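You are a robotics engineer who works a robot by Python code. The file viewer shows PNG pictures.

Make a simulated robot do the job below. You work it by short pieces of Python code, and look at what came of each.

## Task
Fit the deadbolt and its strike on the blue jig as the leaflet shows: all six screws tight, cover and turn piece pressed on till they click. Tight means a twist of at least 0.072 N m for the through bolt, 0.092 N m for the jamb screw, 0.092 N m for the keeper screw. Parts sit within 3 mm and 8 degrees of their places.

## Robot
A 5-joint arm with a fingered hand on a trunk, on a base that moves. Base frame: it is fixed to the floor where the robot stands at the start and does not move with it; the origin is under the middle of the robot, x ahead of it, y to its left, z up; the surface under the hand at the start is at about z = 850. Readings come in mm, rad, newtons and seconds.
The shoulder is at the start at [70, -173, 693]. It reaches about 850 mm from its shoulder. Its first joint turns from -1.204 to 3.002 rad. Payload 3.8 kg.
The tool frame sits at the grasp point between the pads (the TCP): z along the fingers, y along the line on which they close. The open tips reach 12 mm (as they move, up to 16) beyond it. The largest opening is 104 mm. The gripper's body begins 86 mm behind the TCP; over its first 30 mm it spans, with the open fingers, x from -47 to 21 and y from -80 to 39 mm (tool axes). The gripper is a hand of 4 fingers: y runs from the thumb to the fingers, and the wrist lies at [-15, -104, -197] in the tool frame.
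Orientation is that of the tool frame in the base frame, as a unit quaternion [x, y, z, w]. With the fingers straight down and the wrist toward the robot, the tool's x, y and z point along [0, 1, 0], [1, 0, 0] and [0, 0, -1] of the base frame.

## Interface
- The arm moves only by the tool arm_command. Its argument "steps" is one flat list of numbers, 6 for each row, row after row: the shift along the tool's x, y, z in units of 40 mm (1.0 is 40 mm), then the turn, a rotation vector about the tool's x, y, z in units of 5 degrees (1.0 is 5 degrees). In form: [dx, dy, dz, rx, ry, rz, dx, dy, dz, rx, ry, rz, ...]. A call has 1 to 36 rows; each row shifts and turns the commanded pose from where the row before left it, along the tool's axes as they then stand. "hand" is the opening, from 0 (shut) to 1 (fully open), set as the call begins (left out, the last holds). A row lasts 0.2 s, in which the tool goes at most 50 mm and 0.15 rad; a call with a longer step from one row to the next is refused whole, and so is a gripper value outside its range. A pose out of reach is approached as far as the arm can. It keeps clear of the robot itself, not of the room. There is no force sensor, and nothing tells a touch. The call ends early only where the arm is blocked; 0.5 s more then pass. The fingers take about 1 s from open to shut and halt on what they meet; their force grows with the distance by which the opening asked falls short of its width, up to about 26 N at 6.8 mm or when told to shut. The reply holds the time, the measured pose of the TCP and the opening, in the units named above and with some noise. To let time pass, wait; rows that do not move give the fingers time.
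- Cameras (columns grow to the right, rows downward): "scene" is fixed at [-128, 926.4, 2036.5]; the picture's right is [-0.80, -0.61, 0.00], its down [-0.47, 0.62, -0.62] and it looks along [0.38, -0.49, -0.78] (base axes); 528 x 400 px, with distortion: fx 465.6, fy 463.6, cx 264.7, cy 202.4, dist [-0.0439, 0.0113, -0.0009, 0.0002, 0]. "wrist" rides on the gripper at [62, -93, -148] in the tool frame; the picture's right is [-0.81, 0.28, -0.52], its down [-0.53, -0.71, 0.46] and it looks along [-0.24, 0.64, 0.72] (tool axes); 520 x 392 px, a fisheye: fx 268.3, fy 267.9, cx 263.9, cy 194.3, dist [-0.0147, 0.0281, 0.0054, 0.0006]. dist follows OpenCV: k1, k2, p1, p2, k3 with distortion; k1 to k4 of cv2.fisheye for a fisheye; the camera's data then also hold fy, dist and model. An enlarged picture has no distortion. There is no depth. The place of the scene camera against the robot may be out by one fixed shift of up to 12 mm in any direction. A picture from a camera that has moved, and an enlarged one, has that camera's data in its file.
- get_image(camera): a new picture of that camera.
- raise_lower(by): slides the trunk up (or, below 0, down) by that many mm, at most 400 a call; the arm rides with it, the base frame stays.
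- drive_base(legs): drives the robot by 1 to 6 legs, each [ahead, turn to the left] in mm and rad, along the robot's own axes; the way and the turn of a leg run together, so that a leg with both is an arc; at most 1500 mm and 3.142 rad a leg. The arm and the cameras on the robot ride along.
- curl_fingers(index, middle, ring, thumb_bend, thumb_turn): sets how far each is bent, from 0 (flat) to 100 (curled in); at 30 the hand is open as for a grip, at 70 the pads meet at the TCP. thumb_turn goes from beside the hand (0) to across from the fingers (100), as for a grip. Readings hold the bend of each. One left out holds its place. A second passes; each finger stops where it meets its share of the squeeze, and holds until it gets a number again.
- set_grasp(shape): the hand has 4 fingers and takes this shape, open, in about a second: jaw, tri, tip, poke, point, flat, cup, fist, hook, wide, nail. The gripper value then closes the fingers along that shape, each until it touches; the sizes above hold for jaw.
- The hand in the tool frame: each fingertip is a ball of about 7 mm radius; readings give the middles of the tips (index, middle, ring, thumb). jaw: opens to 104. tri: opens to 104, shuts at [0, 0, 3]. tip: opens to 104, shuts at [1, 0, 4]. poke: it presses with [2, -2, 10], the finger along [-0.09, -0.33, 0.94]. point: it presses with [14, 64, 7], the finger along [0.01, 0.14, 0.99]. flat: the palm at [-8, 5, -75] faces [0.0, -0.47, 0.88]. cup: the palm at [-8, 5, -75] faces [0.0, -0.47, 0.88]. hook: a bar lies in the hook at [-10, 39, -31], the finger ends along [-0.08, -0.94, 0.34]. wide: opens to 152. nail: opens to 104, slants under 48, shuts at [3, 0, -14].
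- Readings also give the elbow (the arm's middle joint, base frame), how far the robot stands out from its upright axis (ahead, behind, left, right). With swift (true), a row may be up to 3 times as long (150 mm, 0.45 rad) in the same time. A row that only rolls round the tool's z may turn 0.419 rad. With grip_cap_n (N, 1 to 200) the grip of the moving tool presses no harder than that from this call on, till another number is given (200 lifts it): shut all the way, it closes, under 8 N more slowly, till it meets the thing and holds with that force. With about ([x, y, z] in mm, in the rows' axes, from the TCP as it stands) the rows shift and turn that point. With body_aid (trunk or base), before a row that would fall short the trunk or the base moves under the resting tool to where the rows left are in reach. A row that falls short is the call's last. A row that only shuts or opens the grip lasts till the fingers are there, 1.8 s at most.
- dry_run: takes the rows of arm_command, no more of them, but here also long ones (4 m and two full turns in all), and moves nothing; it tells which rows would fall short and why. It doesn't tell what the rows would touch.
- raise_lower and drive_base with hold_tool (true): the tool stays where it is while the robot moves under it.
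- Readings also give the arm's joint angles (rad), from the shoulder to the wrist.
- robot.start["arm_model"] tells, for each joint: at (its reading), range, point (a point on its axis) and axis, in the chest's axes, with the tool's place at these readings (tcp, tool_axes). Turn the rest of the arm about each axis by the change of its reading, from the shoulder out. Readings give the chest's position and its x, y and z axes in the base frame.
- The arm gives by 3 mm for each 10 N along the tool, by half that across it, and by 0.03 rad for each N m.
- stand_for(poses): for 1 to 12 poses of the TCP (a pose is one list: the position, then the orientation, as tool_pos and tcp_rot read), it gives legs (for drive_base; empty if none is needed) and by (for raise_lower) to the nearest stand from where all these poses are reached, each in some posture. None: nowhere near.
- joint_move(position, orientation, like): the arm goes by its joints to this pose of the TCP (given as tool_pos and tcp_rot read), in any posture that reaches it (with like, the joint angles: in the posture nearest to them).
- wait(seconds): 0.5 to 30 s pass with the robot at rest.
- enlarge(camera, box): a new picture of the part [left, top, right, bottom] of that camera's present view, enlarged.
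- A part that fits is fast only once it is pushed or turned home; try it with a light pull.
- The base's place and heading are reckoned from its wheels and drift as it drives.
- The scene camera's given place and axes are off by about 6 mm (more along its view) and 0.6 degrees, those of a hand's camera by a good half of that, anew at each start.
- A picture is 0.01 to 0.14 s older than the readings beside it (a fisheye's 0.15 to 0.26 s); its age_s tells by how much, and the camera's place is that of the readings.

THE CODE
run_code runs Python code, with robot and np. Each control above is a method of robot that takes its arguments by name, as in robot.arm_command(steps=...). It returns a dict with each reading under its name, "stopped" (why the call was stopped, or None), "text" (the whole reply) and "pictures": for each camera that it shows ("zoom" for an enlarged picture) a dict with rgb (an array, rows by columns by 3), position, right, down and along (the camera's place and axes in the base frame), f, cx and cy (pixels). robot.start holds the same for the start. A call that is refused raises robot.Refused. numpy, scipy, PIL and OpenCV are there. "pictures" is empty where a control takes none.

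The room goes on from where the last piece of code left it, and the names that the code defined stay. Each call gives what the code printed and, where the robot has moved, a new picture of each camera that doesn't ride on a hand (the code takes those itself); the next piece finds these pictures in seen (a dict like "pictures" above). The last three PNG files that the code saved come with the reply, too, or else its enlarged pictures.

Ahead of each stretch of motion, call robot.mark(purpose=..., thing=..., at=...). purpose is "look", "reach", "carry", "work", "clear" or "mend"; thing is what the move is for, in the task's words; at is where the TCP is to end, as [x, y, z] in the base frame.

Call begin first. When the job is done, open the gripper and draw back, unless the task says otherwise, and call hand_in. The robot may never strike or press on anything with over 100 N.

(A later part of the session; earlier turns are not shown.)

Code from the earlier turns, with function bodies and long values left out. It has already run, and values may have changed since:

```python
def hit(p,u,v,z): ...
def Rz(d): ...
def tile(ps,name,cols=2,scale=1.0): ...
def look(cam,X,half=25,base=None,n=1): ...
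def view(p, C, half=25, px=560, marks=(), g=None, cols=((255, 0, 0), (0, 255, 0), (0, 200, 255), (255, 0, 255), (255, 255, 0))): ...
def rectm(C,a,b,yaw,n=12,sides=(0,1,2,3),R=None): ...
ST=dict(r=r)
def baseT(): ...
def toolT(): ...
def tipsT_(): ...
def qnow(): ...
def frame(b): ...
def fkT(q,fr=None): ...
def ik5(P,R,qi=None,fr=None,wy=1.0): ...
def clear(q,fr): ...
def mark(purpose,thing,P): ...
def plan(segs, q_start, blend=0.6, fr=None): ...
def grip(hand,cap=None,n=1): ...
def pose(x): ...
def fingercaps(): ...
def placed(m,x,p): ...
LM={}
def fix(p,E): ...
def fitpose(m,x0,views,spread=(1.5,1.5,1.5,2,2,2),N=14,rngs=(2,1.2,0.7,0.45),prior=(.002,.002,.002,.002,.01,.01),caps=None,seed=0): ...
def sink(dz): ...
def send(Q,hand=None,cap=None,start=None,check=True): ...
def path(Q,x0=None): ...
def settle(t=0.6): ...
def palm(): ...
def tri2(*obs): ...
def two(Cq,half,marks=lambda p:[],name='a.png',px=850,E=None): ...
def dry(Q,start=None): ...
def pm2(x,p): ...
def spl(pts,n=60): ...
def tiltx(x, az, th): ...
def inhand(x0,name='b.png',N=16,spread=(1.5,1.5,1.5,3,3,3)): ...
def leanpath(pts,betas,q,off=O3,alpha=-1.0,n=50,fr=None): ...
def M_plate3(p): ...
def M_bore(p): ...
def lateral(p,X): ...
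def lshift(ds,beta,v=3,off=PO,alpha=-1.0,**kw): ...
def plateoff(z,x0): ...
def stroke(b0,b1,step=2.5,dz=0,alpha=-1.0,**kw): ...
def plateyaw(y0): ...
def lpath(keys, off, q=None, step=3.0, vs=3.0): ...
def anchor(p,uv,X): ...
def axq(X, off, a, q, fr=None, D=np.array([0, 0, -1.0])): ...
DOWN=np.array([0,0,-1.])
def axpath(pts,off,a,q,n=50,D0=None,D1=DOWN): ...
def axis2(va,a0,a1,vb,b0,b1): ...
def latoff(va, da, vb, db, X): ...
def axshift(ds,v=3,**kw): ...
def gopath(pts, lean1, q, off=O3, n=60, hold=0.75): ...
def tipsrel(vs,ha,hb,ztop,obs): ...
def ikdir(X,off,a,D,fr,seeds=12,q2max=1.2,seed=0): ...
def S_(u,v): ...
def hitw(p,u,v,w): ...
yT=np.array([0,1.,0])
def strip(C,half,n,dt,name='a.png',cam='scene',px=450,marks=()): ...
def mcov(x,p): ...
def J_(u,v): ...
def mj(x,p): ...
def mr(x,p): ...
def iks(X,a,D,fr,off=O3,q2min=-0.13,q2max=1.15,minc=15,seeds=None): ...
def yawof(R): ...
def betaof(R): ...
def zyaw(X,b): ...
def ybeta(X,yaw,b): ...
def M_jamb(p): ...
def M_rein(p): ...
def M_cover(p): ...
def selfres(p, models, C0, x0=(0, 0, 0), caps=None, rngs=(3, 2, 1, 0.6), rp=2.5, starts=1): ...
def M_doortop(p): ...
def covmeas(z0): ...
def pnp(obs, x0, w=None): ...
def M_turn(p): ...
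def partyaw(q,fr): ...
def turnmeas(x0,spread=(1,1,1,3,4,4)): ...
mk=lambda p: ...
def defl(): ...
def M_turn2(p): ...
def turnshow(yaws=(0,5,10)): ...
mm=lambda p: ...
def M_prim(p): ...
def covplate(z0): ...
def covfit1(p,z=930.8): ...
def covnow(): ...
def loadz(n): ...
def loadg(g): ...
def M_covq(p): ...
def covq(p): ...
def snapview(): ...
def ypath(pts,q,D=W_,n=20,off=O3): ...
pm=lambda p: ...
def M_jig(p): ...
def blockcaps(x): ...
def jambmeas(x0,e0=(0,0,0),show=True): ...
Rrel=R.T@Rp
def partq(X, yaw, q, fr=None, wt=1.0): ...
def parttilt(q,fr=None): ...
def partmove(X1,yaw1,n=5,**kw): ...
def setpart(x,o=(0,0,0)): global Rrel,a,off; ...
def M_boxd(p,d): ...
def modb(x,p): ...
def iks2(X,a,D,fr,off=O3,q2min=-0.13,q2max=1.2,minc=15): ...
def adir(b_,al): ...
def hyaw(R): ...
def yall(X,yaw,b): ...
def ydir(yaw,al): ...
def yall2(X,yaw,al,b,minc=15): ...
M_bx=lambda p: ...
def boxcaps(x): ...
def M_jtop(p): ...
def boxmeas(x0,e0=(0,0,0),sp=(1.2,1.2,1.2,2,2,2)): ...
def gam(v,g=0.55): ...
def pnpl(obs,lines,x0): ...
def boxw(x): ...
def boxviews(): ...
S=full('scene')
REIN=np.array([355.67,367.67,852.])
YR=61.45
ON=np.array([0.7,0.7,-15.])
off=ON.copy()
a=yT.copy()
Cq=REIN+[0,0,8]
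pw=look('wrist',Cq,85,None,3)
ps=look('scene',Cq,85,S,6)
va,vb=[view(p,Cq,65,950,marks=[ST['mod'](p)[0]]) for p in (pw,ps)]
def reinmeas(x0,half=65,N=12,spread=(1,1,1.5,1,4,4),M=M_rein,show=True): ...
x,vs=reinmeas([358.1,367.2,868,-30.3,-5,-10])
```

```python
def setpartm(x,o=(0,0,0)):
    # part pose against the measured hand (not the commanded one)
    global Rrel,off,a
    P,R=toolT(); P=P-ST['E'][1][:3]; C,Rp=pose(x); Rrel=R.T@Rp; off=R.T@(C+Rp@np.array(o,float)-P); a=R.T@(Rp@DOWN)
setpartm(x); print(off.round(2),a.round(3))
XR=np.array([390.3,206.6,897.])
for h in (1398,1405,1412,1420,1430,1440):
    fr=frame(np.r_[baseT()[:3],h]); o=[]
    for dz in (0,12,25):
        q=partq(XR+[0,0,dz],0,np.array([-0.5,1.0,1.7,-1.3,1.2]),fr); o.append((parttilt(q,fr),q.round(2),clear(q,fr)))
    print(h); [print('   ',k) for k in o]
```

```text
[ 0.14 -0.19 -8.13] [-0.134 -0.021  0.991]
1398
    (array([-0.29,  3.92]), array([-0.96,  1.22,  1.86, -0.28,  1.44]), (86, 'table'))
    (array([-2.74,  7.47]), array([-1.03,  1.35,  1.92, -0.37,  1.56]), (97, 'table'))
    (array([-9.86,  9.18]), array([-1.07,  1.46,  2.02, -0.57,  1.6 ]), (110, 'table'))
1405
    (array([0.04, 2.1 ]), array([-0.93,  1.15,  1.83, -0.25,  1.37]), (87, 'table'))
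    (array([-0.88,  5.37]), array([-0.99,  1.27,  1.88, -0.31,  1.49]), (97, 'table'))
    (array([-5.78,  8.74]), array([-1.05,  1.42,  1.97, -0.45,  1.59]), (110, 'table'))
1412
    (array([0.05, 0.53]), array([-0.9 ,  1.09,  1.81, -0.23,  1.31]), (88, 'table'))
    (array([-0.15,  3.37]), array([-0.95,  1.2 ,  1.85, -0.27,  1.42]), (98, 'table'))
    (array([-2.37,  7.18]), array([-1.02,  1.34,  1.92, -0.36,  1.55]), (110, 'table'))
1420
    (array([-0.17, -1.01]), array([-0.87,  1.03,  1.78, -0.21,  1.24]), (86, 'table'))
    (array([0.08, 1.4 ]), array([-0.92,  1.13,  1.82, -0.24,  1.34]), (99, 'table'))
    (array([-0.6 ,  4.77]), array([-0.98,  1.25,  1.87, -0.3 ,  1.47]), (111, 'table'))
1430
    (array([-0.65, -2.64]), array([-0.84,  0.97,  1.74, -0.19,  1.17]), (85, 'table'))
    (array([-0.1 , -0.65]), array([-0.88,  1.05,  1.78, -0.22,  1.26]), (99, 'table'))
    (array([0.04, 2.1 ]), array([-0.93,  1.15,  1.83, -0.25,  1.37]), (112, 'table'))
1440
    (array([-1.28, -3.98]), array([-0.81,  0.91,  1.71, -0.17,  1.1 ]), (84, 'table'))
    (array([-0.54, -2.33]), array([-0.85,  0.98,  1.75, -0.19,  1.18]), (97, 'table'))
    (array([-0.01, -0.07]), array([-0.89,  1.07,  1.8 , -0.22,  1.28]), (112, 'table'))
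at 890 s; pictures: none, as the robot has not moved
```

```python
sink(-31); qs=ik5(*ST['cmd'],qnow())
qE=partq(np.array([390.3,206.6,913.]),0,np.array([-0.88,1.05,1.78,-0.22,1.26])); print(qE.round(2),parttilt(qE))
Pc,Rc_=fkT(qs); X0=Pc+Rc_@off; RE=fkT(qE)[1]; y0=Rc_[:,1]; y1=RE[:,1]
Wp=spl([X0,X0*0.6+np.array([390.3,206.6,0])*0.4+[0,0,913*0.4+9],np.array([390.3,206.6,913.])],40); Qc=[]; q=qs
for X,t in zip(Wp,np.linspace(0,1,41)[1:]):
    D=y0*(1-t)+y1*t; D/=np.linalg.norm(D); q=axq(X,off,yT,q,D=D); Qc.append(q)
Q=plan([(Qc,24)],qs)
for q in Q:
    P,R=fkT(q); C=P+R@off; Rp=R@Rrel; cs=np.array([C+Rp@[i*55,j*16,-2] for i in(-1,1) for j in(-1,1)]); print(C.round(1),round(partyaw(q,None),1),parttilt(q),cs[:,2].min().round(1),cs[:,1].min().round(),q.round(2))
print(dry(Q))
```

```text
t 890.9 tool [358.39 365.7  890.14] ypr [61.49  2.87  0.18] gap 26.2 base [  33.17 -133.95  101.05 1429.74]
[-0.9   1.08  1.8  -0.23  1.3 ] [0.03 0.3 ]
[358.2 360.1 900.8] -28.8 [-9.99  4.89] 888.0 320.0 [-0.16  0.54  1.65 -1.04  0.86]
[361.6 344.6 904.8] -26.1 [-12.23   5.32] 889.9 307.0 [-0.21  0.57  1.7  -1.05  0.84]
[365.3 327.1 909. ] -22.8 [-14.54   5.46] 892.0 292.0 [-0.27  0.6   1.76 -1.05  0.81]
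[369.3 308.7 912.4] -19.4 [-16.58   5.18] 893.7 276.0 [-0.34  0.64  1.82 -1.03  0.8 ]
[373.6 289.1 914.7] -15.7 [-18.12   4.46] 894.7 259.0 [-0.42  0.68  1.87 -0.99  0.8 ]
[378.  268.6 915.6] -11.8 [-18.79   3.35] 895.2 242.0 [-0.52  0.74  1.9  -0.92  0.83]
[382.3 248.8 915.4] -8.1 [-18.11   2.08] 895.9 226.0 [-0.62  0.81  1.93 -0.83  0.89]
[385.4 232.8 914.7] -5.0 [-15.9    1.06] 897.4 212.0 [-0.71  0.89  1.93 -0.71  0.97]
[387.4 222.2 914. ] -3.0 [-12.65   0.48] 899.8 203.0 [-0.78  0.95  1.91 -0.59  1.06]
[388.6 215.8 913.5] -1.8 [-8.95  0.23] 902.9 198.0 [-0.83  1.    1.89 -0.48  1.14]
[389.4 211.7 913.1] -0.9 [-5.11  0.16] 906.2 195.0 [-0.86  1.04  1.85 -0.37  1.21]
[390.  208.2 912.9] -0.3 [-1.55  0.23] 909.4 192.0 [-0.89  1.07  1.82 -0.27  1.27]
[390.3 206.6 913. ] -0.0 [0.03 0.3 ] 910.9 191.0 [-0.9   1.08  1.8  -0.23  1.3 ]
every row is in reach
at 891 s; pictures: scene
```

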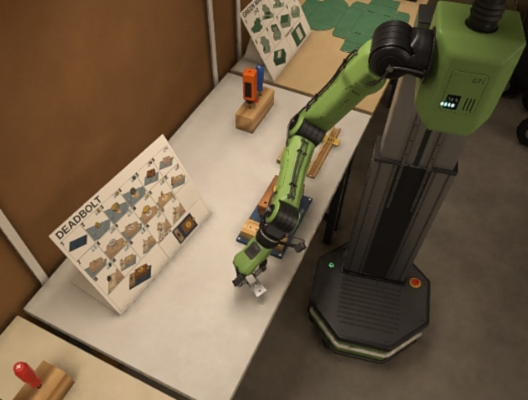

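```python
def plateinfo(Q,L=55,Wd=16):
    for q in Q:
        P,R=fkT(q); C=P+R@off; Rp=R@Rrel; cs=np.array([C+Rp@[i*L,j*Wd,-2] for i in(-1,1) for j in(-1,1)]); print(C.round(1),round(partyaw(q,None),1),parttilt(q),cs[:,2].min().round(1),cs[:,1].min().round(),q.round(2))
Wp=spl([X0,X0*0.6+np.array([390.3,206.6,0])*0.4+[0,0,913*0.4+11],np.array([390.3,206.6,913.])],40); Qc=[]; q=qs; a0=Rc_@a; a1=RE@a
for X,t in zip(Wp,np.linspace(0,1,41)[1:]):
    s_=t*t*(3-2*t); D=a0*(1-s_)+a1*s_; D/=np.linalg.norm(D); q=axq(X,off,a,q,D=D); Qc.append(q)
Q=plan([(Qc,24)],qs); plateinfo(Q); print(dry(Q))
```

```text
[358.6 358.  901.7] -30.5 [-8.89  4.55] 890.0 317.0 [-0.17  0.55  1.66 -1.04  0.9 ]
[363.2 338.1 907.5] -32.3 [-8.13  4.17] 896.6 295.0 [-0.24  0.59  1.73 -1.05  0.99]
[367.8 316.3 912.8] -34.3 [-6.79  3.52] 903.3 272.0 [-0.33  0.64  1.8  -1.06  1.11]
[372.5 294.4 916.1] -36.0 [-5.09  2.68] 908.4 249.0 [-0.42  0.69  1.86 -1.03  1.23]
[377.3 272.4 917.3] -35.9 [-3.33  1.75] 911.6 227.0 [-0.52  0.75  1.9  -0.97  1.34]
[380.8 254.4 917.1] -33.2 [-1.93  1.12] 912.9 211.0 [-0.62  0.82  1.92 -0.88  1.41]
[382.8 243.7 916.5] -29.2 [-1.2   0.83] 913.1 203.0 [-0.68  0.87  1.92 -0.78  1.43]
[384.1 237.3 916. ] -25.3 [-0.84  0.67] 912.9 199.0 [-0.72  0.91  1.91 -0.7   1.43]
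[385.1 232.2 915.6] -21.3 [-0.59  0.57] 912.8 197.0 [-0.76  0.94  1.9  -0.62  1.42]
[386.  227.8 915.1] -17.3 [-0.41  0.49] 912.5 196.0 [-0.79  0.97  1.88 -0.54  1.41]
[386.8 223.5 914.7] -13.3 [-0.26  0.42] 912.3 195.0 [-0.82  1.    1.87 -0.47  1.39]
[387.7 219.1 914.3] -9.3 [-0.14  0.37] 912.0 194.0 [-0.84  1.03  1.85 -0.4   1.36]
[388.8 214.2 913.7] -5.3 [-0.05  0.33] 911.6 193.0 [-0.87  1.05  1.83 -0.32  1.34]
[389.8 209.1 913.2] -1.6 [0.02 0.31] 911.1 192.0 [-0.89  1.07  1.81 -0.26  1.31]
[390.3 206.6 913. ] 0.0 [0.03 0.3 ] 910.9 191.0 [-0.9   1.08  1.8  -0.23  1.3 ]
every row is in reach
at 891 s; pictures: scene
```

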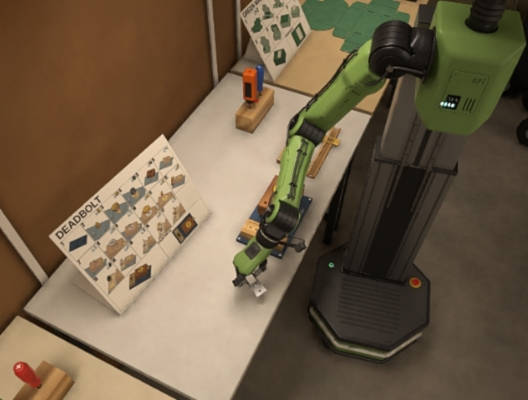

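```python
Xe=np.array([390.3,208.6,913.]); qE=partq(Xe,0,qE); a1=fkT(qE)[1]@a
Wp=spl([X0,X0*0.6+np.array([390.3,208.6,0])*0.4+[0,0,913*0.4+10],Xe],40); Qc=[]; q=qs
for X,t in zip(Wp,np.linspace(0,1,41)[1:]):
    s_=t*t*(3-2*t); D=a0*(1-s_)+a1*s_; D/=np.linalg.norm(D); q=axq(X,off,a,q,D=D); Qc.append(q)
Q=plan([(Qc,24)],qs); send(Q); settle(0.6); defl()
def platecaps(x,L=47,r=15):
    C,Rp=pose(x); return [(C+Rp@[-L,s*8,-1],C+Rp@[L,s*8,-1],9) for s in(-1,1)]
def jviews(x0,half=75,L=47,e0=None,models=None,starts=8):
    ps=look('scene',[390.3,206.8,900],half*1.2,S,6); pw=look('wrist',[385,200,895],half*1.35,None,3)
    pwf,E=selfres(pw,models or [LM['jamb']['m'],M_jig,M_doortop],[390,205,890],ST['E'][1][:3] if e0 is None else e0,caps=fingercaps()+palm()[:2]+platecaps(x0,L),starts=starts); ST['E']=E; return pwf,ps
x0=np.r_[Xe,0,0,0]; pwf,ps=jviews(x0)
x=fitpose(M_rein,x0,[pwf,ps],N=14,spread=(2,2,1.5,1,2,2),caps=fingercaps()+palm()[:2])
tile([view(p,[390.3,206.8,903],72,950,marks=[ST['mod'](p)[0],LM['jamb']['m'](p)[0],M_doortop(p)[0]]) for p in (pwf,ps)],'a.png',2)
```

```text
t 894.3 tool [388.72 207.55 903.54] ypr [91.41 -7.85  0.79] gap 26.0 base [  32.92 -134.21  101.05 1429.74]
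cmd [389.35 208.95 904.93] defl [-0.21 -1.38 -1.79] tips [[2.4, 19.7, -13.7], [-8.3, -2.7, -57.1], [-25.1, -4.5, -65.1], [2.1, -21.9, -15.3]] [71.0, 100.0, 100.0, 50.0, 100.0]
selfres [-1.73 -2.04 -0.46  0.06  0.01 -0.06] score 0.63 n 210
  score 0.914 [392.07 210.16 914.39   1.17  -1.52  -3.25]
  score 0.910 [392.3  209.9  913.73   0.35  -2.11  -1.83]
  score 0.908 [391.78 209.32 913.64   0.21  -0.9   -2.42]
at 895 s; pictures: scene, a.png
```

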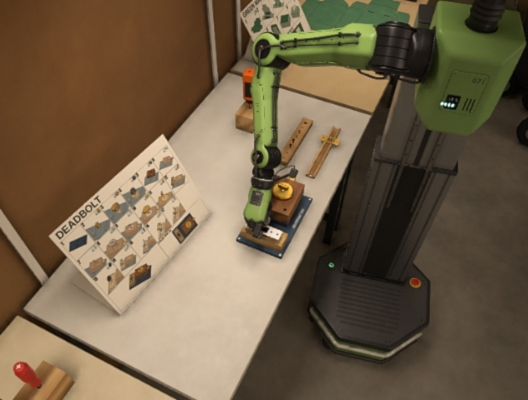

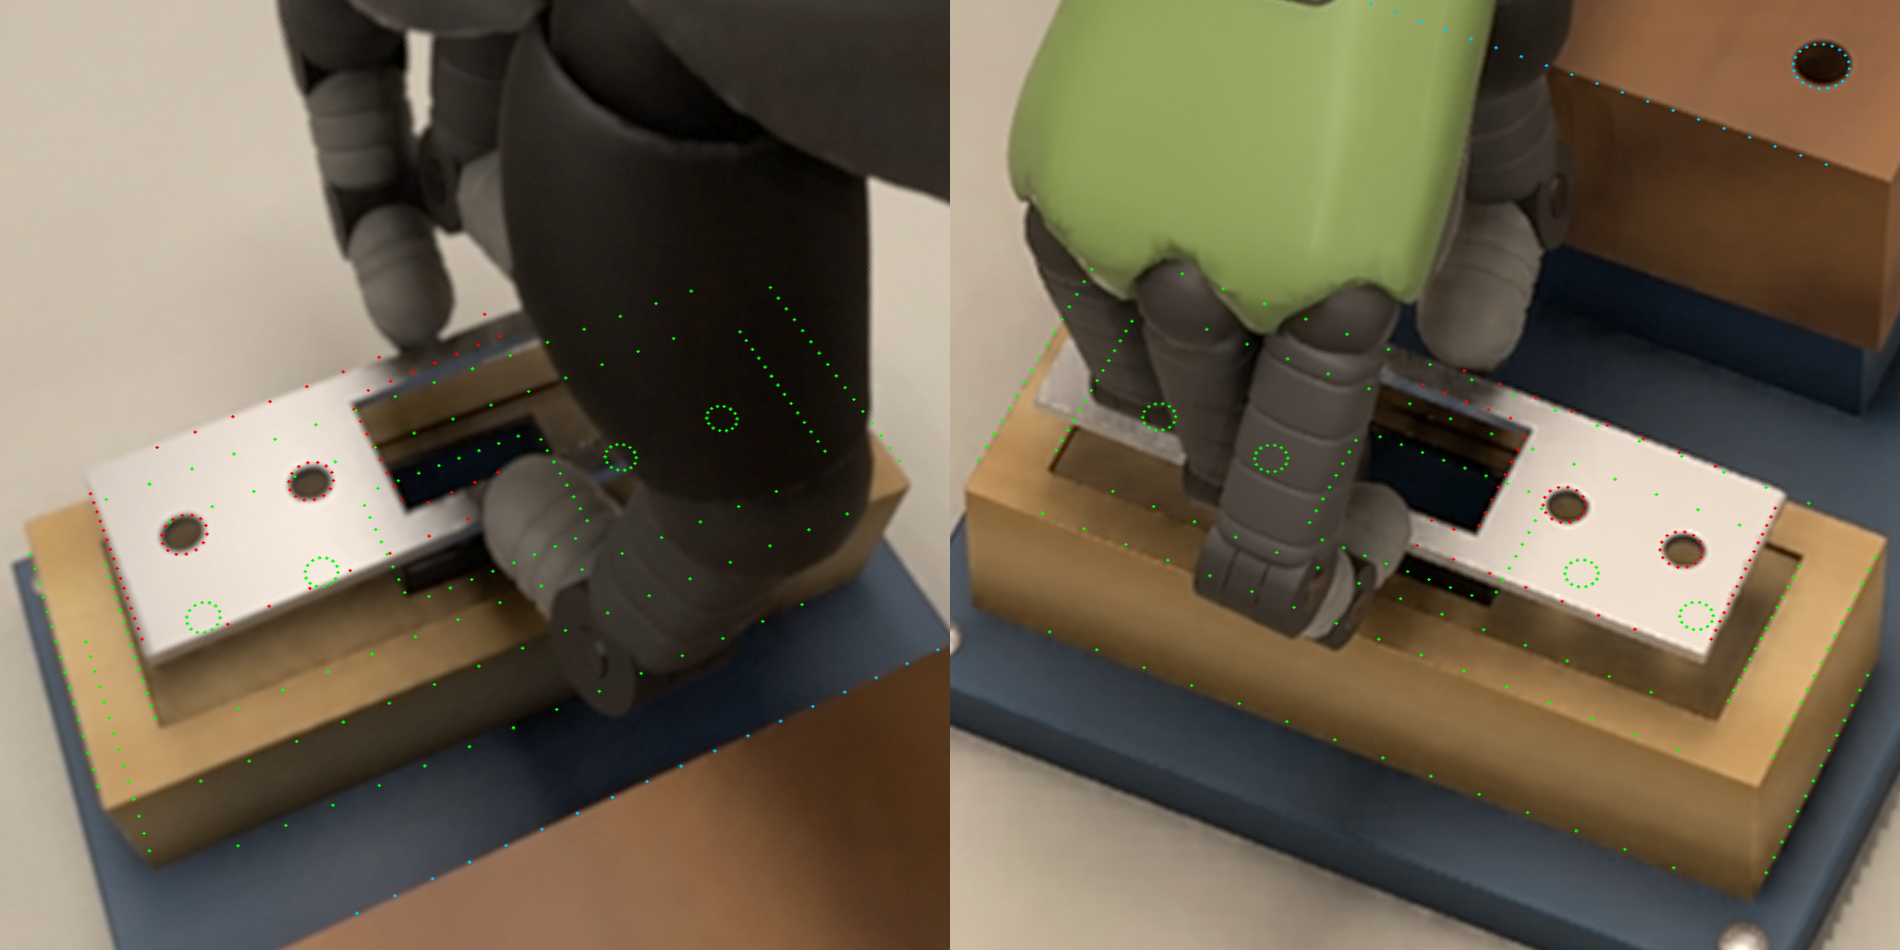

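```python
pwf,ps=jviews(x,e0=(-1.7,-4.5,-0.5),models=[LM['jamb']['m']],starts=16)
x=fitpose(M_rein,x,[pwf,ps],N=14,spread=(1.5,1.5,1.5,1,2,2),caps=fingercaps()+palm()[:2])
xs=fitpose(M_rein,x,[ps],N=4,spread=(.3,.3,.3,.3,.3,.3),caps=fingercaps()+palm()[:2])
tile([view(p,[390.3,206.8,903],72,950,marks=[placed(M_rein,x,p)[0],LM['jamb']['m'](p)[0],M_doortop(p)[0],M_jig(p)[0]]) for p in (pwf,ps)],'a.png',2)
```

```text
selfres [-1.89 -0.71 -1.28  0.01  0.01 -0.17] score 0.57 n 103
  score 0.926 [391.91 209.52 913.52   1.21  -0.76  -3.  ]
  score 0.924 [391.89 209.47 913.2    0.83  -2.03  -2.6 ]
  score 0.924 [391.83 209.49 913.45   1.02  -0.93  -2.73]
  score 0.960 [391.97 209.18 913.35   1.25  -0.48  -3.7 ]
  score 0.958 [390.66 211.97 917.63   0.38  -0.29  -2.3 ]
  score 0.958 [390.9  211.15 916.59   0.06  -0.52  -2.78]
at 895 s; pictures: a.png
```

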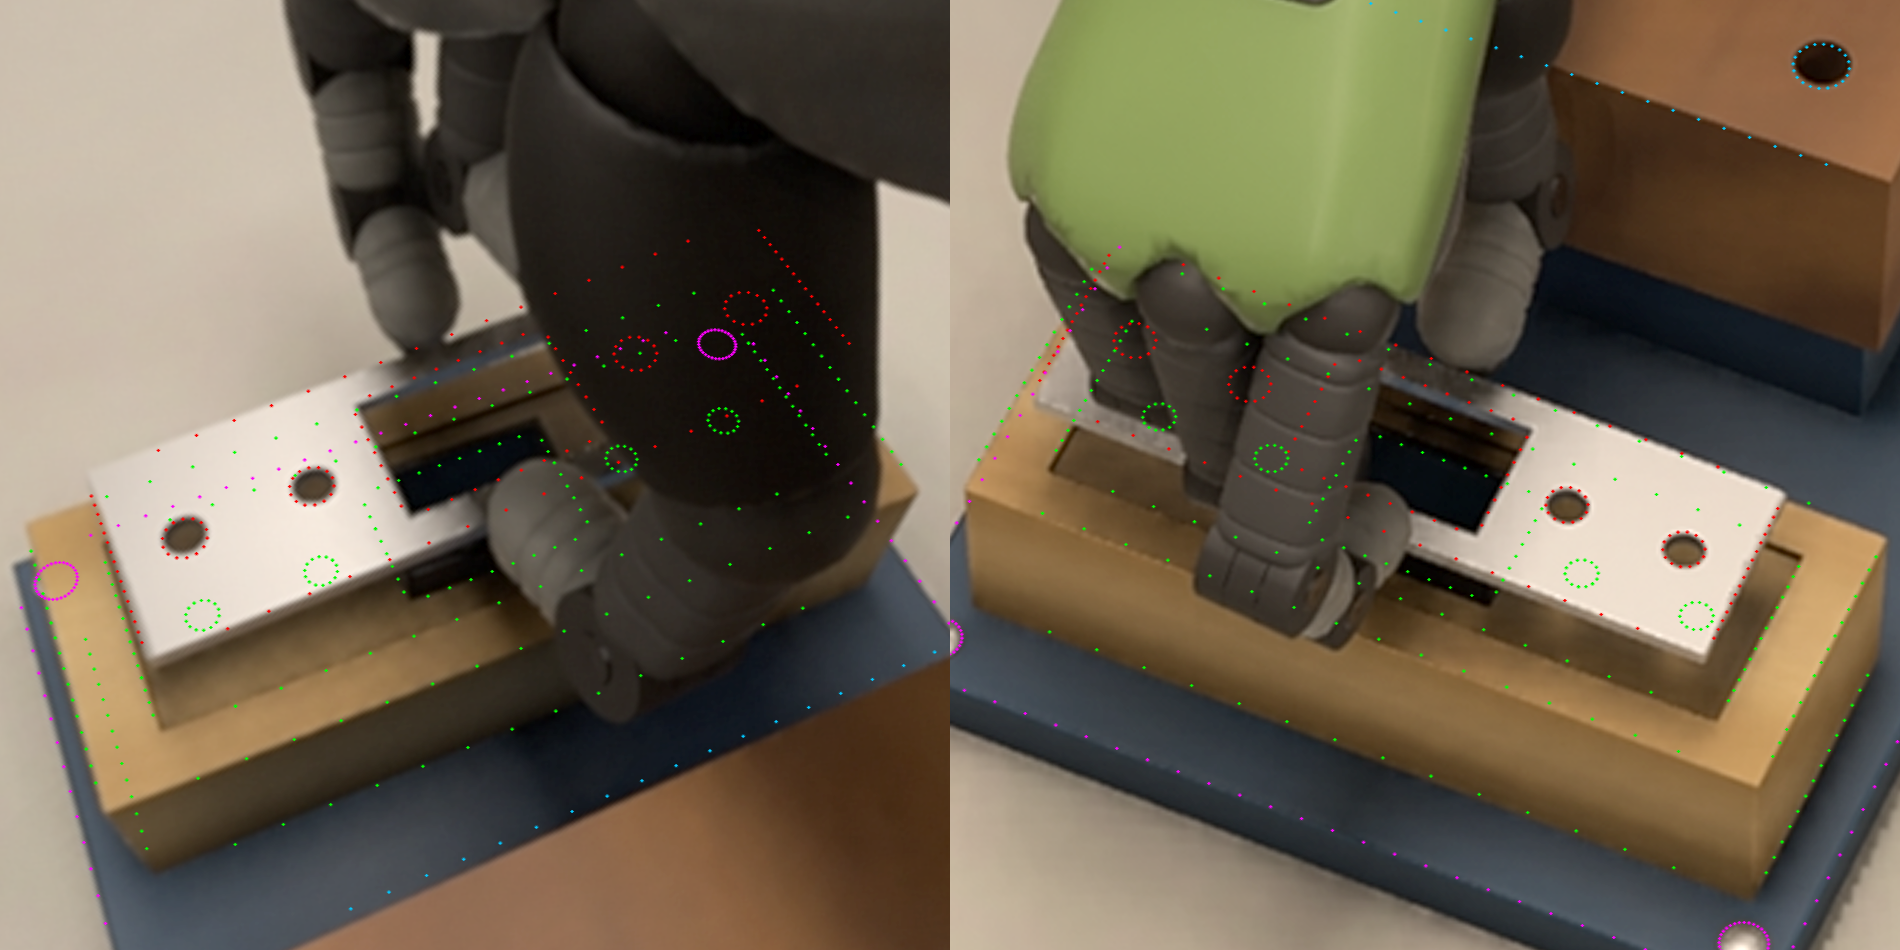

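```python
x=np.array([391.9,209.45,913.4,1.0,-1.1,-2.8]); xprev=x.copy()
setpart(x); P,R=ST['cmd']; qs=ik5(P,R,qnow())
q1=partq(np.array([390.45,207.0,913.4]),0.1,qs); print(parttilt(q1),(q1-qs).round(3))
send(np.array([qs+(q1-qs)*0.5,q1])); sink(11.5); settle(0.5); defl()
x0=np.array([390.4,206.9,902,0.1,-1,-2]); pwf,ps=jviews(x0,models=[LM['jamb']['m']],starts=10)
x=fitpose(M_rein,x0,[pwf,ps],N=14,spread=(1.2,1.2,1.2,1,1.5,1.5),caps=fingercaps()+palm()[:2])
BXX=np.array([390.0,206.4,872.3,0,0,0]); btop=rectm([390.0,206.4,898],29.6,19.5,0,10)[0]
tile([view(p,[380,206.8,898],62,950,marks=[placed(M_rein,x,p)[0],M_jtop(p)[0],btop]) for p in (pwf,ps)],'a.png',2)
```

```text
[0.18 1.31] [-0.009  0.006 -0.019  0.053  0.051]
t 895.8 tool [387.72 206.12 902.44] ypr [ 90.39 -10.45   0.99] gap 26.0 base [  32.9  -134.31  101.05 1429.74]
t 896.7 tool [386.55 206.35 892.24] ypr [ 90.28 -10.44   1.12] gap 26.2 base [  33.23 -133.66  101.05 1418.74]
cmd [387.45 206.52 893.58] defl [-0.81 -0.19 -1.43] tips [[2.4, 19.7, -13.7], [-8.3, -2.7, -57.1], [-25.1, -4.5, -65.1], [1.5, -22.2, -15.3]] [71.0, 100.0, 100.0, 50.0, 100.0]
selfres [-1.32 -1.06  1.64  0.    0.    0.01] score 0.69 n 84
  score 0.929 [389.94 206.81 901.39   1.07   1.56  -0.8 ]
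  score 0.928 [389.82 206.65 901.18   0.95   1.27  -0.6 ]
  score 0.928 [389.81 206.64 901.13   0.87   0.91  -0.43]
at 897 s; pictures: scene, a.png
```

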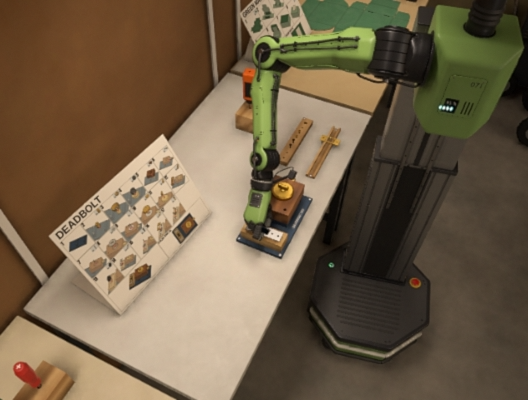

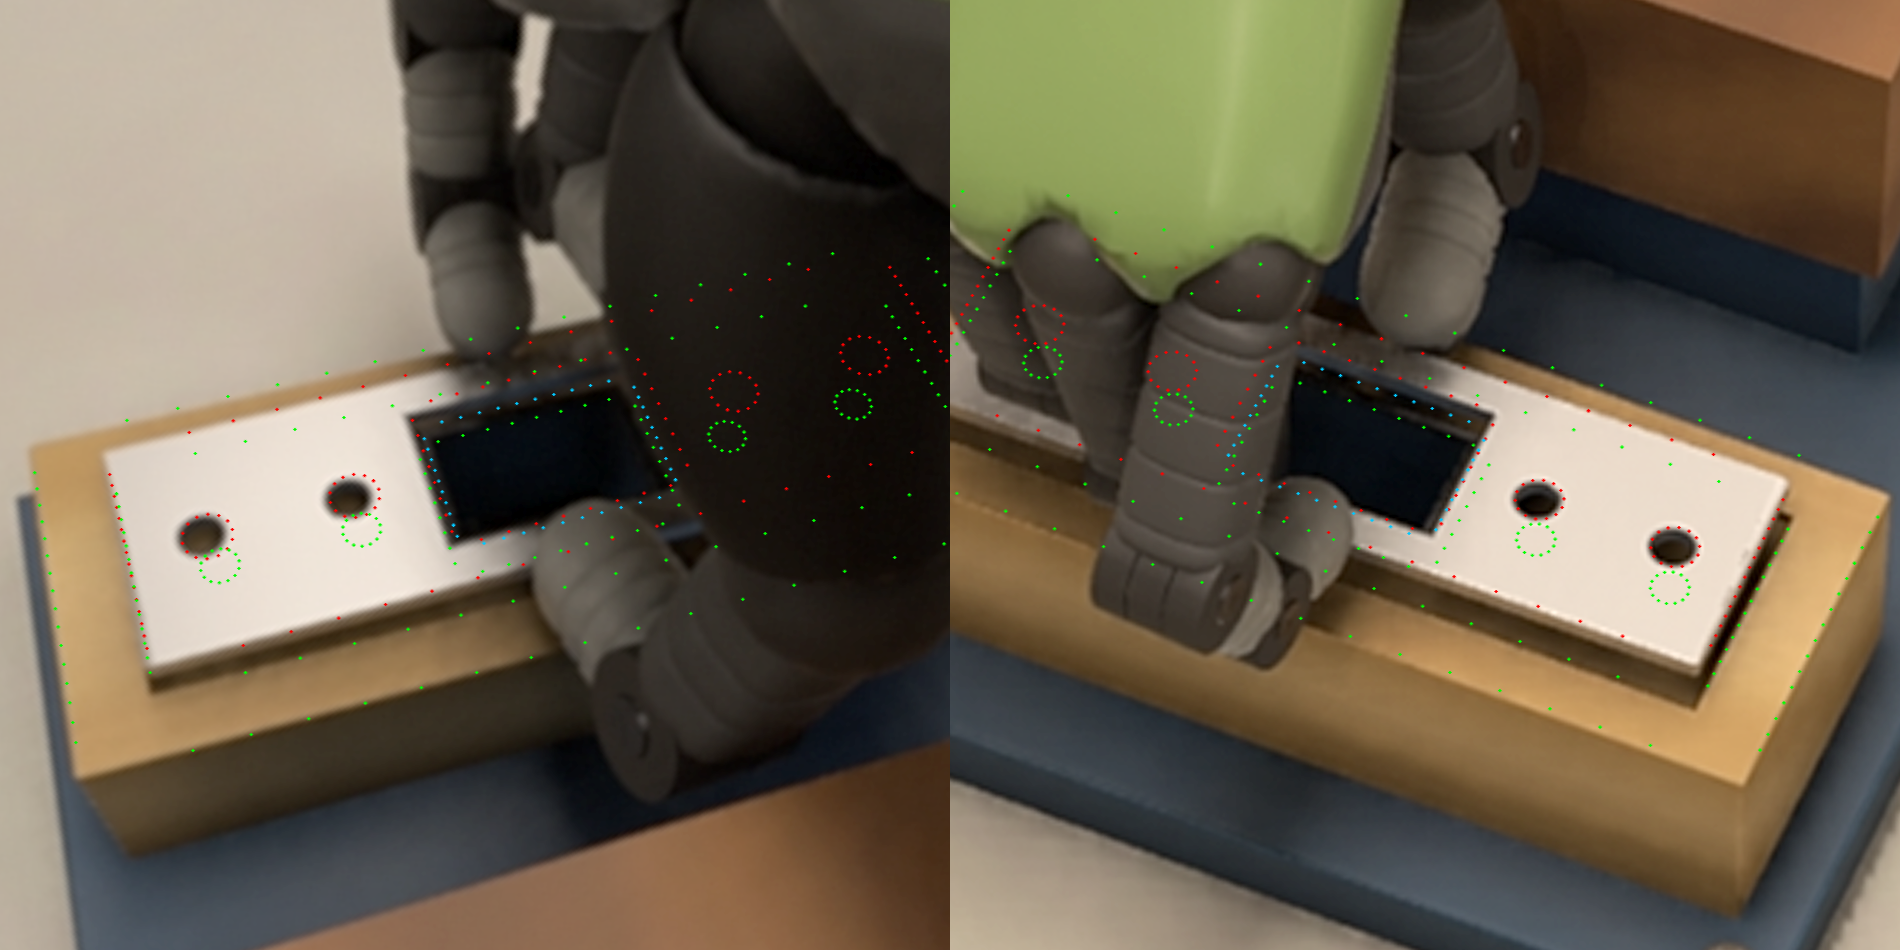

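```python
va,vb=[view(p,[380,206.8,898],62,950) for p in (pwf,ps)]
for nm,ua,ub in (('plate +w',(103,453),(747,664)),('plate -w',(150,666),(837,483)),('hole45',(201.5,535.5),(722,547)),('hole26',(347.5,498),(587,499.5)),('recess -w',(152,693),(843,515)),('jamb -w',(76,780),(938,496)),('jamb +w',(30,447),(795,785)),('win +w',(404,415),(483,535)),('win -w',(449,547),(545,412))):
    X,e=tri2((va,ua),(vb,ub)); print(nm,X.round(2),np.round(e[0],2))
print('want jamb',324.28,181.62,231.52,'recess',334.28,189.72)
tile([gam(view(p,[388,206.6,899],26,900,marks=[btop]),0.4) for p in (pwf,ps)],'a.png',2)
```

```text
plate +w [334.74 221.92 901.09] 0.35
plate -w [335.36 190.61 900.47] 0.2
hole45 [344.74 206.24 900.93] 0.45
hole26 [363.61 206.4  900.89] 0.58
recess -w [334.29 190.5  893.66] 0.26
jamb -w [323.99 182.34 893.25] 0.45
jamb +w [324.09 231.61 892.91] 0.05
win +w [373.82 216.88 900.67] 0.54
win -w [374.06 195.84 900.92] 0.67
want jamb 324.28 181.62 231.52 recess 334.28 189.72
at 897 s; pictures: a.png
```

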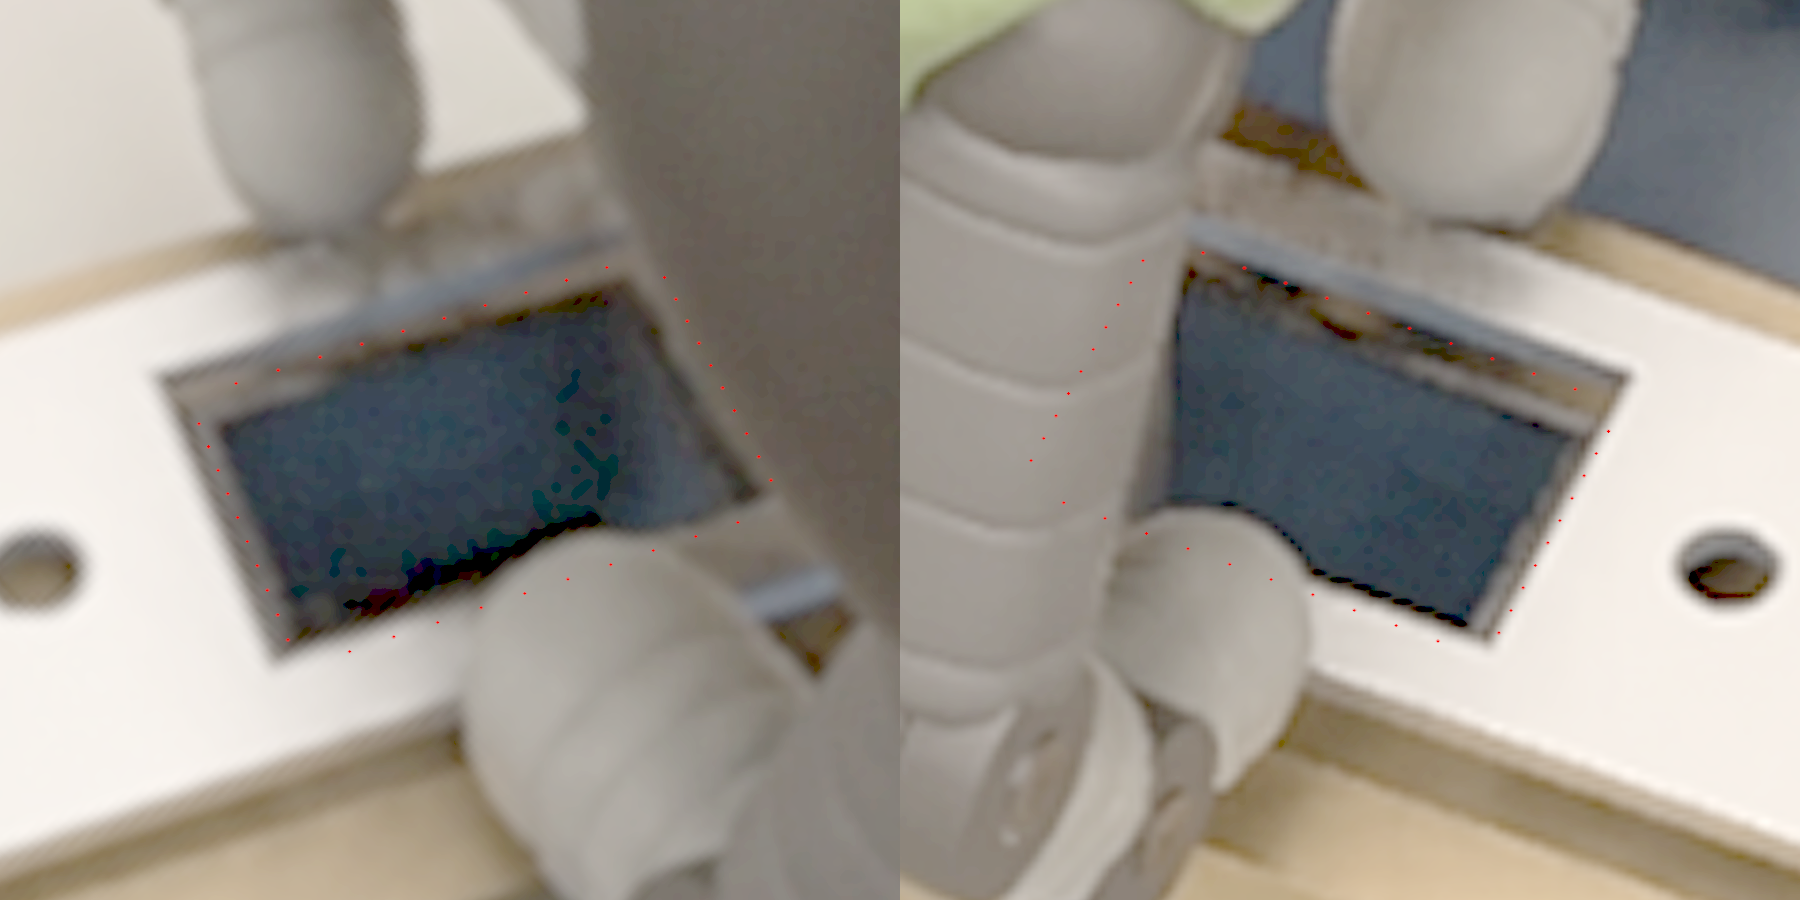

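```python
a=yT.copy()
axshift([[0.2,0.55,-1.5],[0,0,-4.8]],v=1.7); settle(0.5); defl()
x0=np.array([390.2,206.9,895,0.5,0,0]); pwf,ps=jviews(x0,models=[M_jtop],starts=10)
x=fitpose(M_rein,x0,[pwf,ps],N=14,spread=(1.0,1.0,1.2,1,1.5,1.5),caps=fingercaps()+palm()[:2])
tile([view(p,[380,206.8,896],62,950,marks=[placed(M_rein,x,p)[0],M_jtop(p)[0]]) for p in (pwf,ps)],'a.png',2)
```

```text
t 898.3 tool [389.62 206.96 886.44] ypr [90.34 -2.32  1.03] gap 26.4 base [  32.37 -133.89  101.05 1419.04]
cmd [388.91 207.08 886.93] defl [ 0.74 -0.02 -0.48] tips [[2.4, 19.7, -13.7], [-8.3, -2.7, -57.1], [-25.1, -4.5, -65.1], [1.5, -22.2, -15.3]] [71.0, 100.0, 100.0, 50.0, 100.0]
selfres [-1.17 -2.36  2.27 -0.    0.   -0.13] score 0.78 n 66
  score 0.959 [390.98 207.17 895.03   0.67   0.09   0.77]
  score 0.959 [391.02 207.06 894.82   0.8   -0.59   0.65]
  score 0.955 [390.75 206.97 894.37   0.56  -0.89   2.03]
at 899 s; pictures: scene, a.png
```

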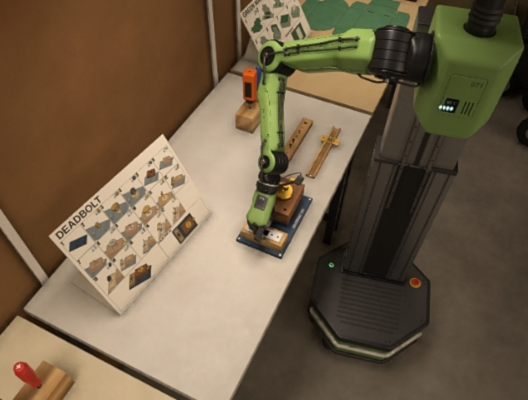

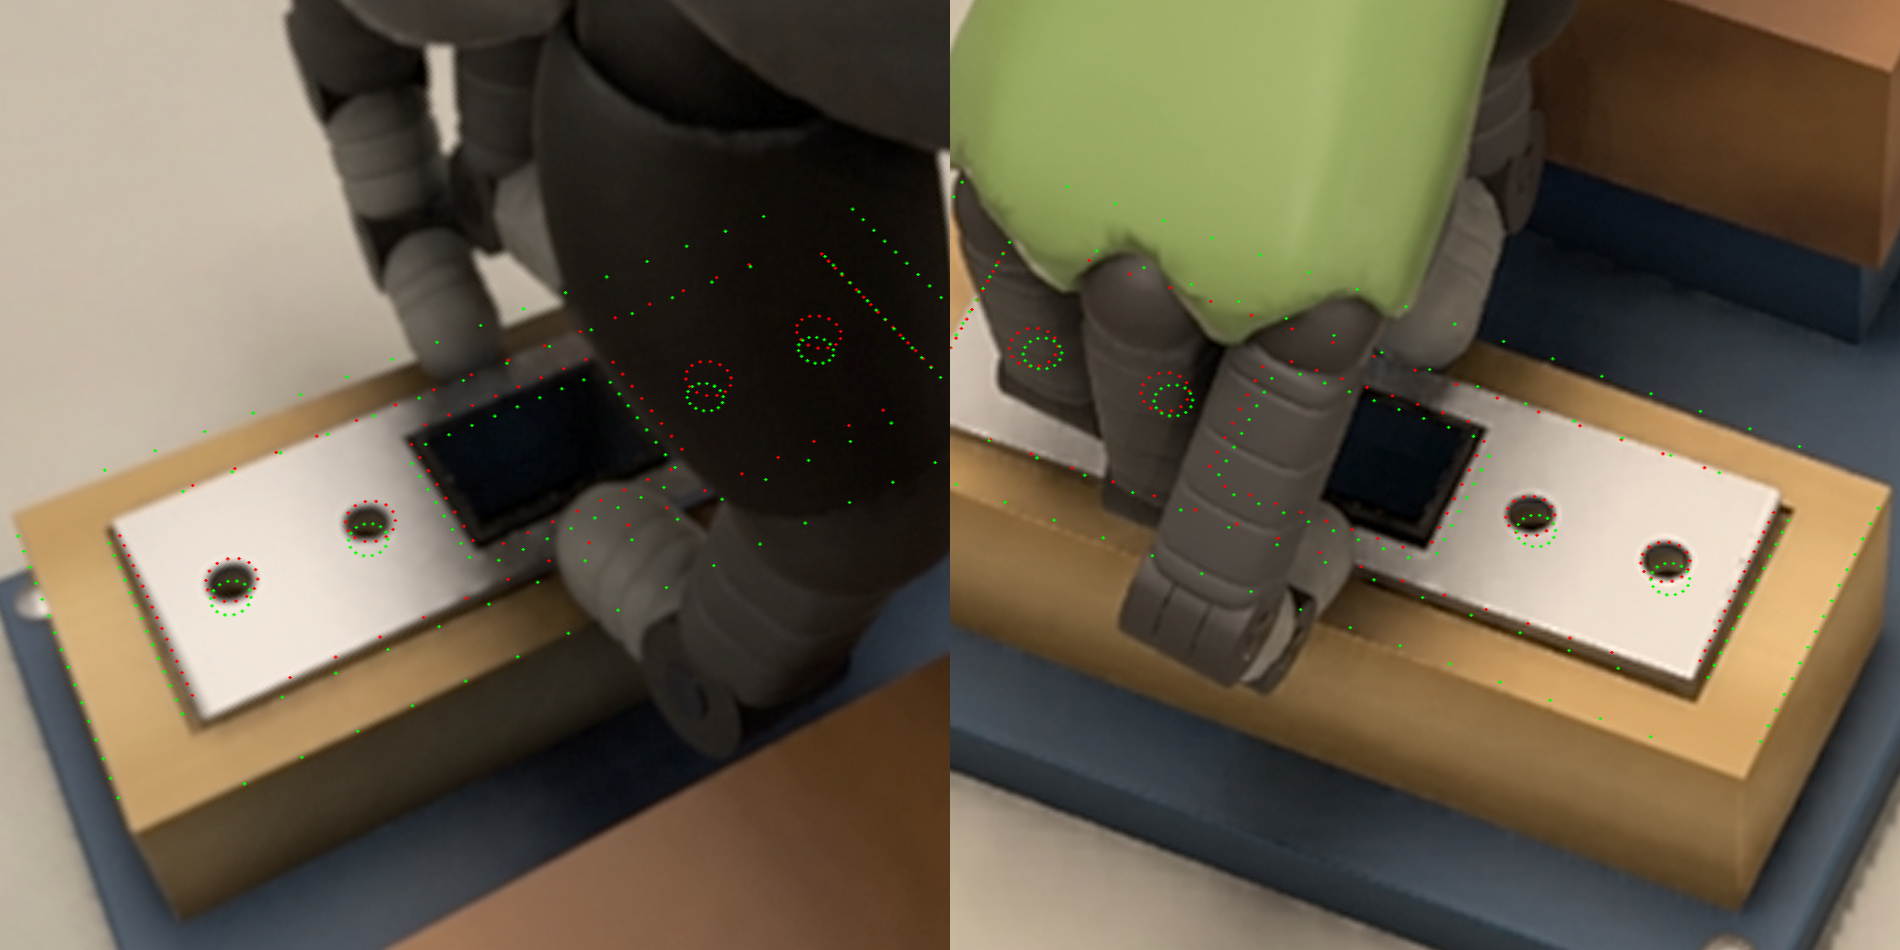

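```python
p1=look('scene',[440,210,894],28,S,8); p2=look('scene',[340,207,894],28,S,8)
tile([gam(view(p1,[438,212,894],24,900),0.8),gam(view(p2,[342,207,894],24,900),0.8)],'a.png',2)
```

```text
at 899 s; pictures: a.png
```

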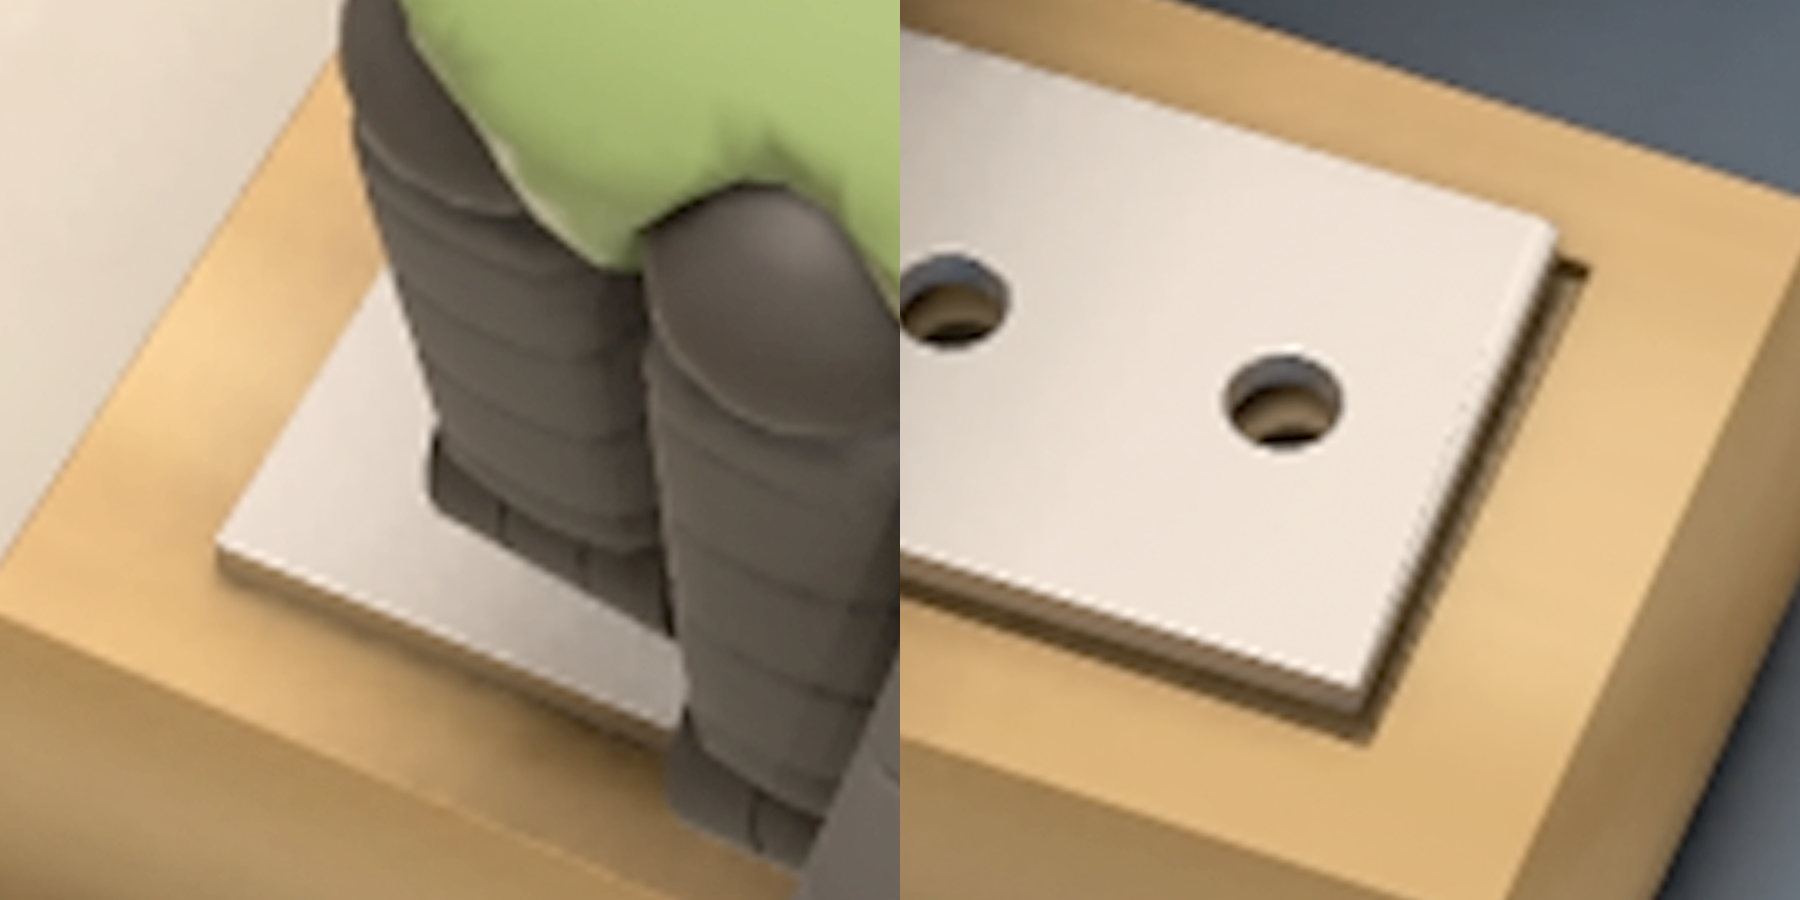

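```python
v1=view(p1,[438,212,894],24,900); v2=view(p2,[342,207,894],24,900)
print('far +w top',hit(v1,216,541,896).round(2),'bottom',hit(v1,216,571,894).round(2),'edge',hit(v1,675,729,896).round(2))
print('jamb far edge',hit(v1,5,555,894).round(2),hit(v1,335,62,894).round(2),' +w edge',hit(v1,5,615,894).round(2),hit(v1,650,895,894).round(2))
print('recess near +w',hit(v2,470,748,894).round(2),'-w',hit(v2,692,268,894).round(2),'recess +w edge',hit(v2,5,605,894).round(2))
for z in (895,895.5,896,896.5): print(z,'plate near +w',hit(v2,459,686,z).round(2),'-w',hit(v2,652,222,z).round(2))
va,vb=[view(p,[380,206.8,896],62,950) for p in (pwf,ps)]
for nm,ua,ub in (('plate +w',(110,523),(742,679)),('plate -w',(203,717),(829,490)),('recess +w',(106,532),(746,703)),('recess -w',(194,732),(846,511)),('jamb -w',(134,832),(939,490)),('jamb +w',(13,515),(796,780))):
    X,e=tri2((va,ua),(vb,ub)); print(nm,X.round(2),np.round(e[0],2))
```

```text
far +w top [445.55 224.32 896.  ] bottom [445.31 224.8  894.  ] edge [418.35 223.88 896.  ]
jamb far edge [455.75 229.07 894.  ] [455.39 192.05 894.  ]  +w edge [453.9  232.52 894.  ] [415.24 232.73 894.  ]
recess near +w [334.07 224.49 894.  ] -w [334.14 191.3  894.  ] recess +w edge [360.4  224.87 894.  ]
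895 plate near +w [335.8  221.64 895.  ] -w [336.97 189.91 895.  ]
895.5 plate near +w [335.68 221.96 895.5 ] -w [336.85 190.24 895.5 ]
896 plate near +w [335.55 222.27 896.  ] -w [336.72 190.57 896.  ]
896.5 plate near +w [335.43 222.59 896.5 ] -w [336.6 190.9 896.5]
plate +w [335.53 221.97 895.3 ] 0.16
plate -w [336.45 190.48 896.03] 0.22
recess +w [334.54 223.21 892.12] 0.0
recess -w [334.42 190.69 892.93] 0.3
jamb -w [324.41 182.5  892.64] 0.09
jamb +w [324.32 231.51 891.93] 0.24
at 899 s; pictures: none, as the robot has not moved
```

```python
P,R=ST['cmd']; qs=ik5(P,R,qnow()); X=P+R@off; D=R@yT
Q=[];q=qs
for t in (0.33,0.66,1.0):
    q=axq(X+np.array([-0.7,0,-0.4])*t,off,yT,q,D=Rz(-1.0*t)@D); Q.append(q)
path(Q); send(np.array(Q)); settle(0.5); defl()
def ends():
    p1=look('scene',[440,210,894],28,S,8); p2=look('scene',[340,207,894],28,S,8)
    v=[view(p1,[438,212,894],24,900),view(p2,[342,207,894],24,900)]; tile([gam(k,0.8) for k in v],'a.png',2); return v
v1,v2=ends()
```

```text
[[388.7 207.1 886.8  90.   -2.    1.1   1. ]
 [388.4 207.1 886.7  89.6  -2.2   1.1   1. ]
 [388.2 207.1 886.5  89.3  -2.5   1.1   1. ]]
t 899.6 tool [388.6  206.96 886.44] ypr [89.43 -2.44  0.94] gap 26.3 base [  32.49 -133.82  101.05 1419.04]
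cmd [388.16 207.11 886.53] defl [-0.02 -0.47 -0.19] tips [[2.4, 19.7, -13.7], [-8.3, -2.7, -57.1], [-25.1, -4.5, -65.1], [1.5, -22.2, -15.3]] [71.0, 100.0, 100.0, 50.0, 100.0]
at 900 s; pictures: scene, a.png
```

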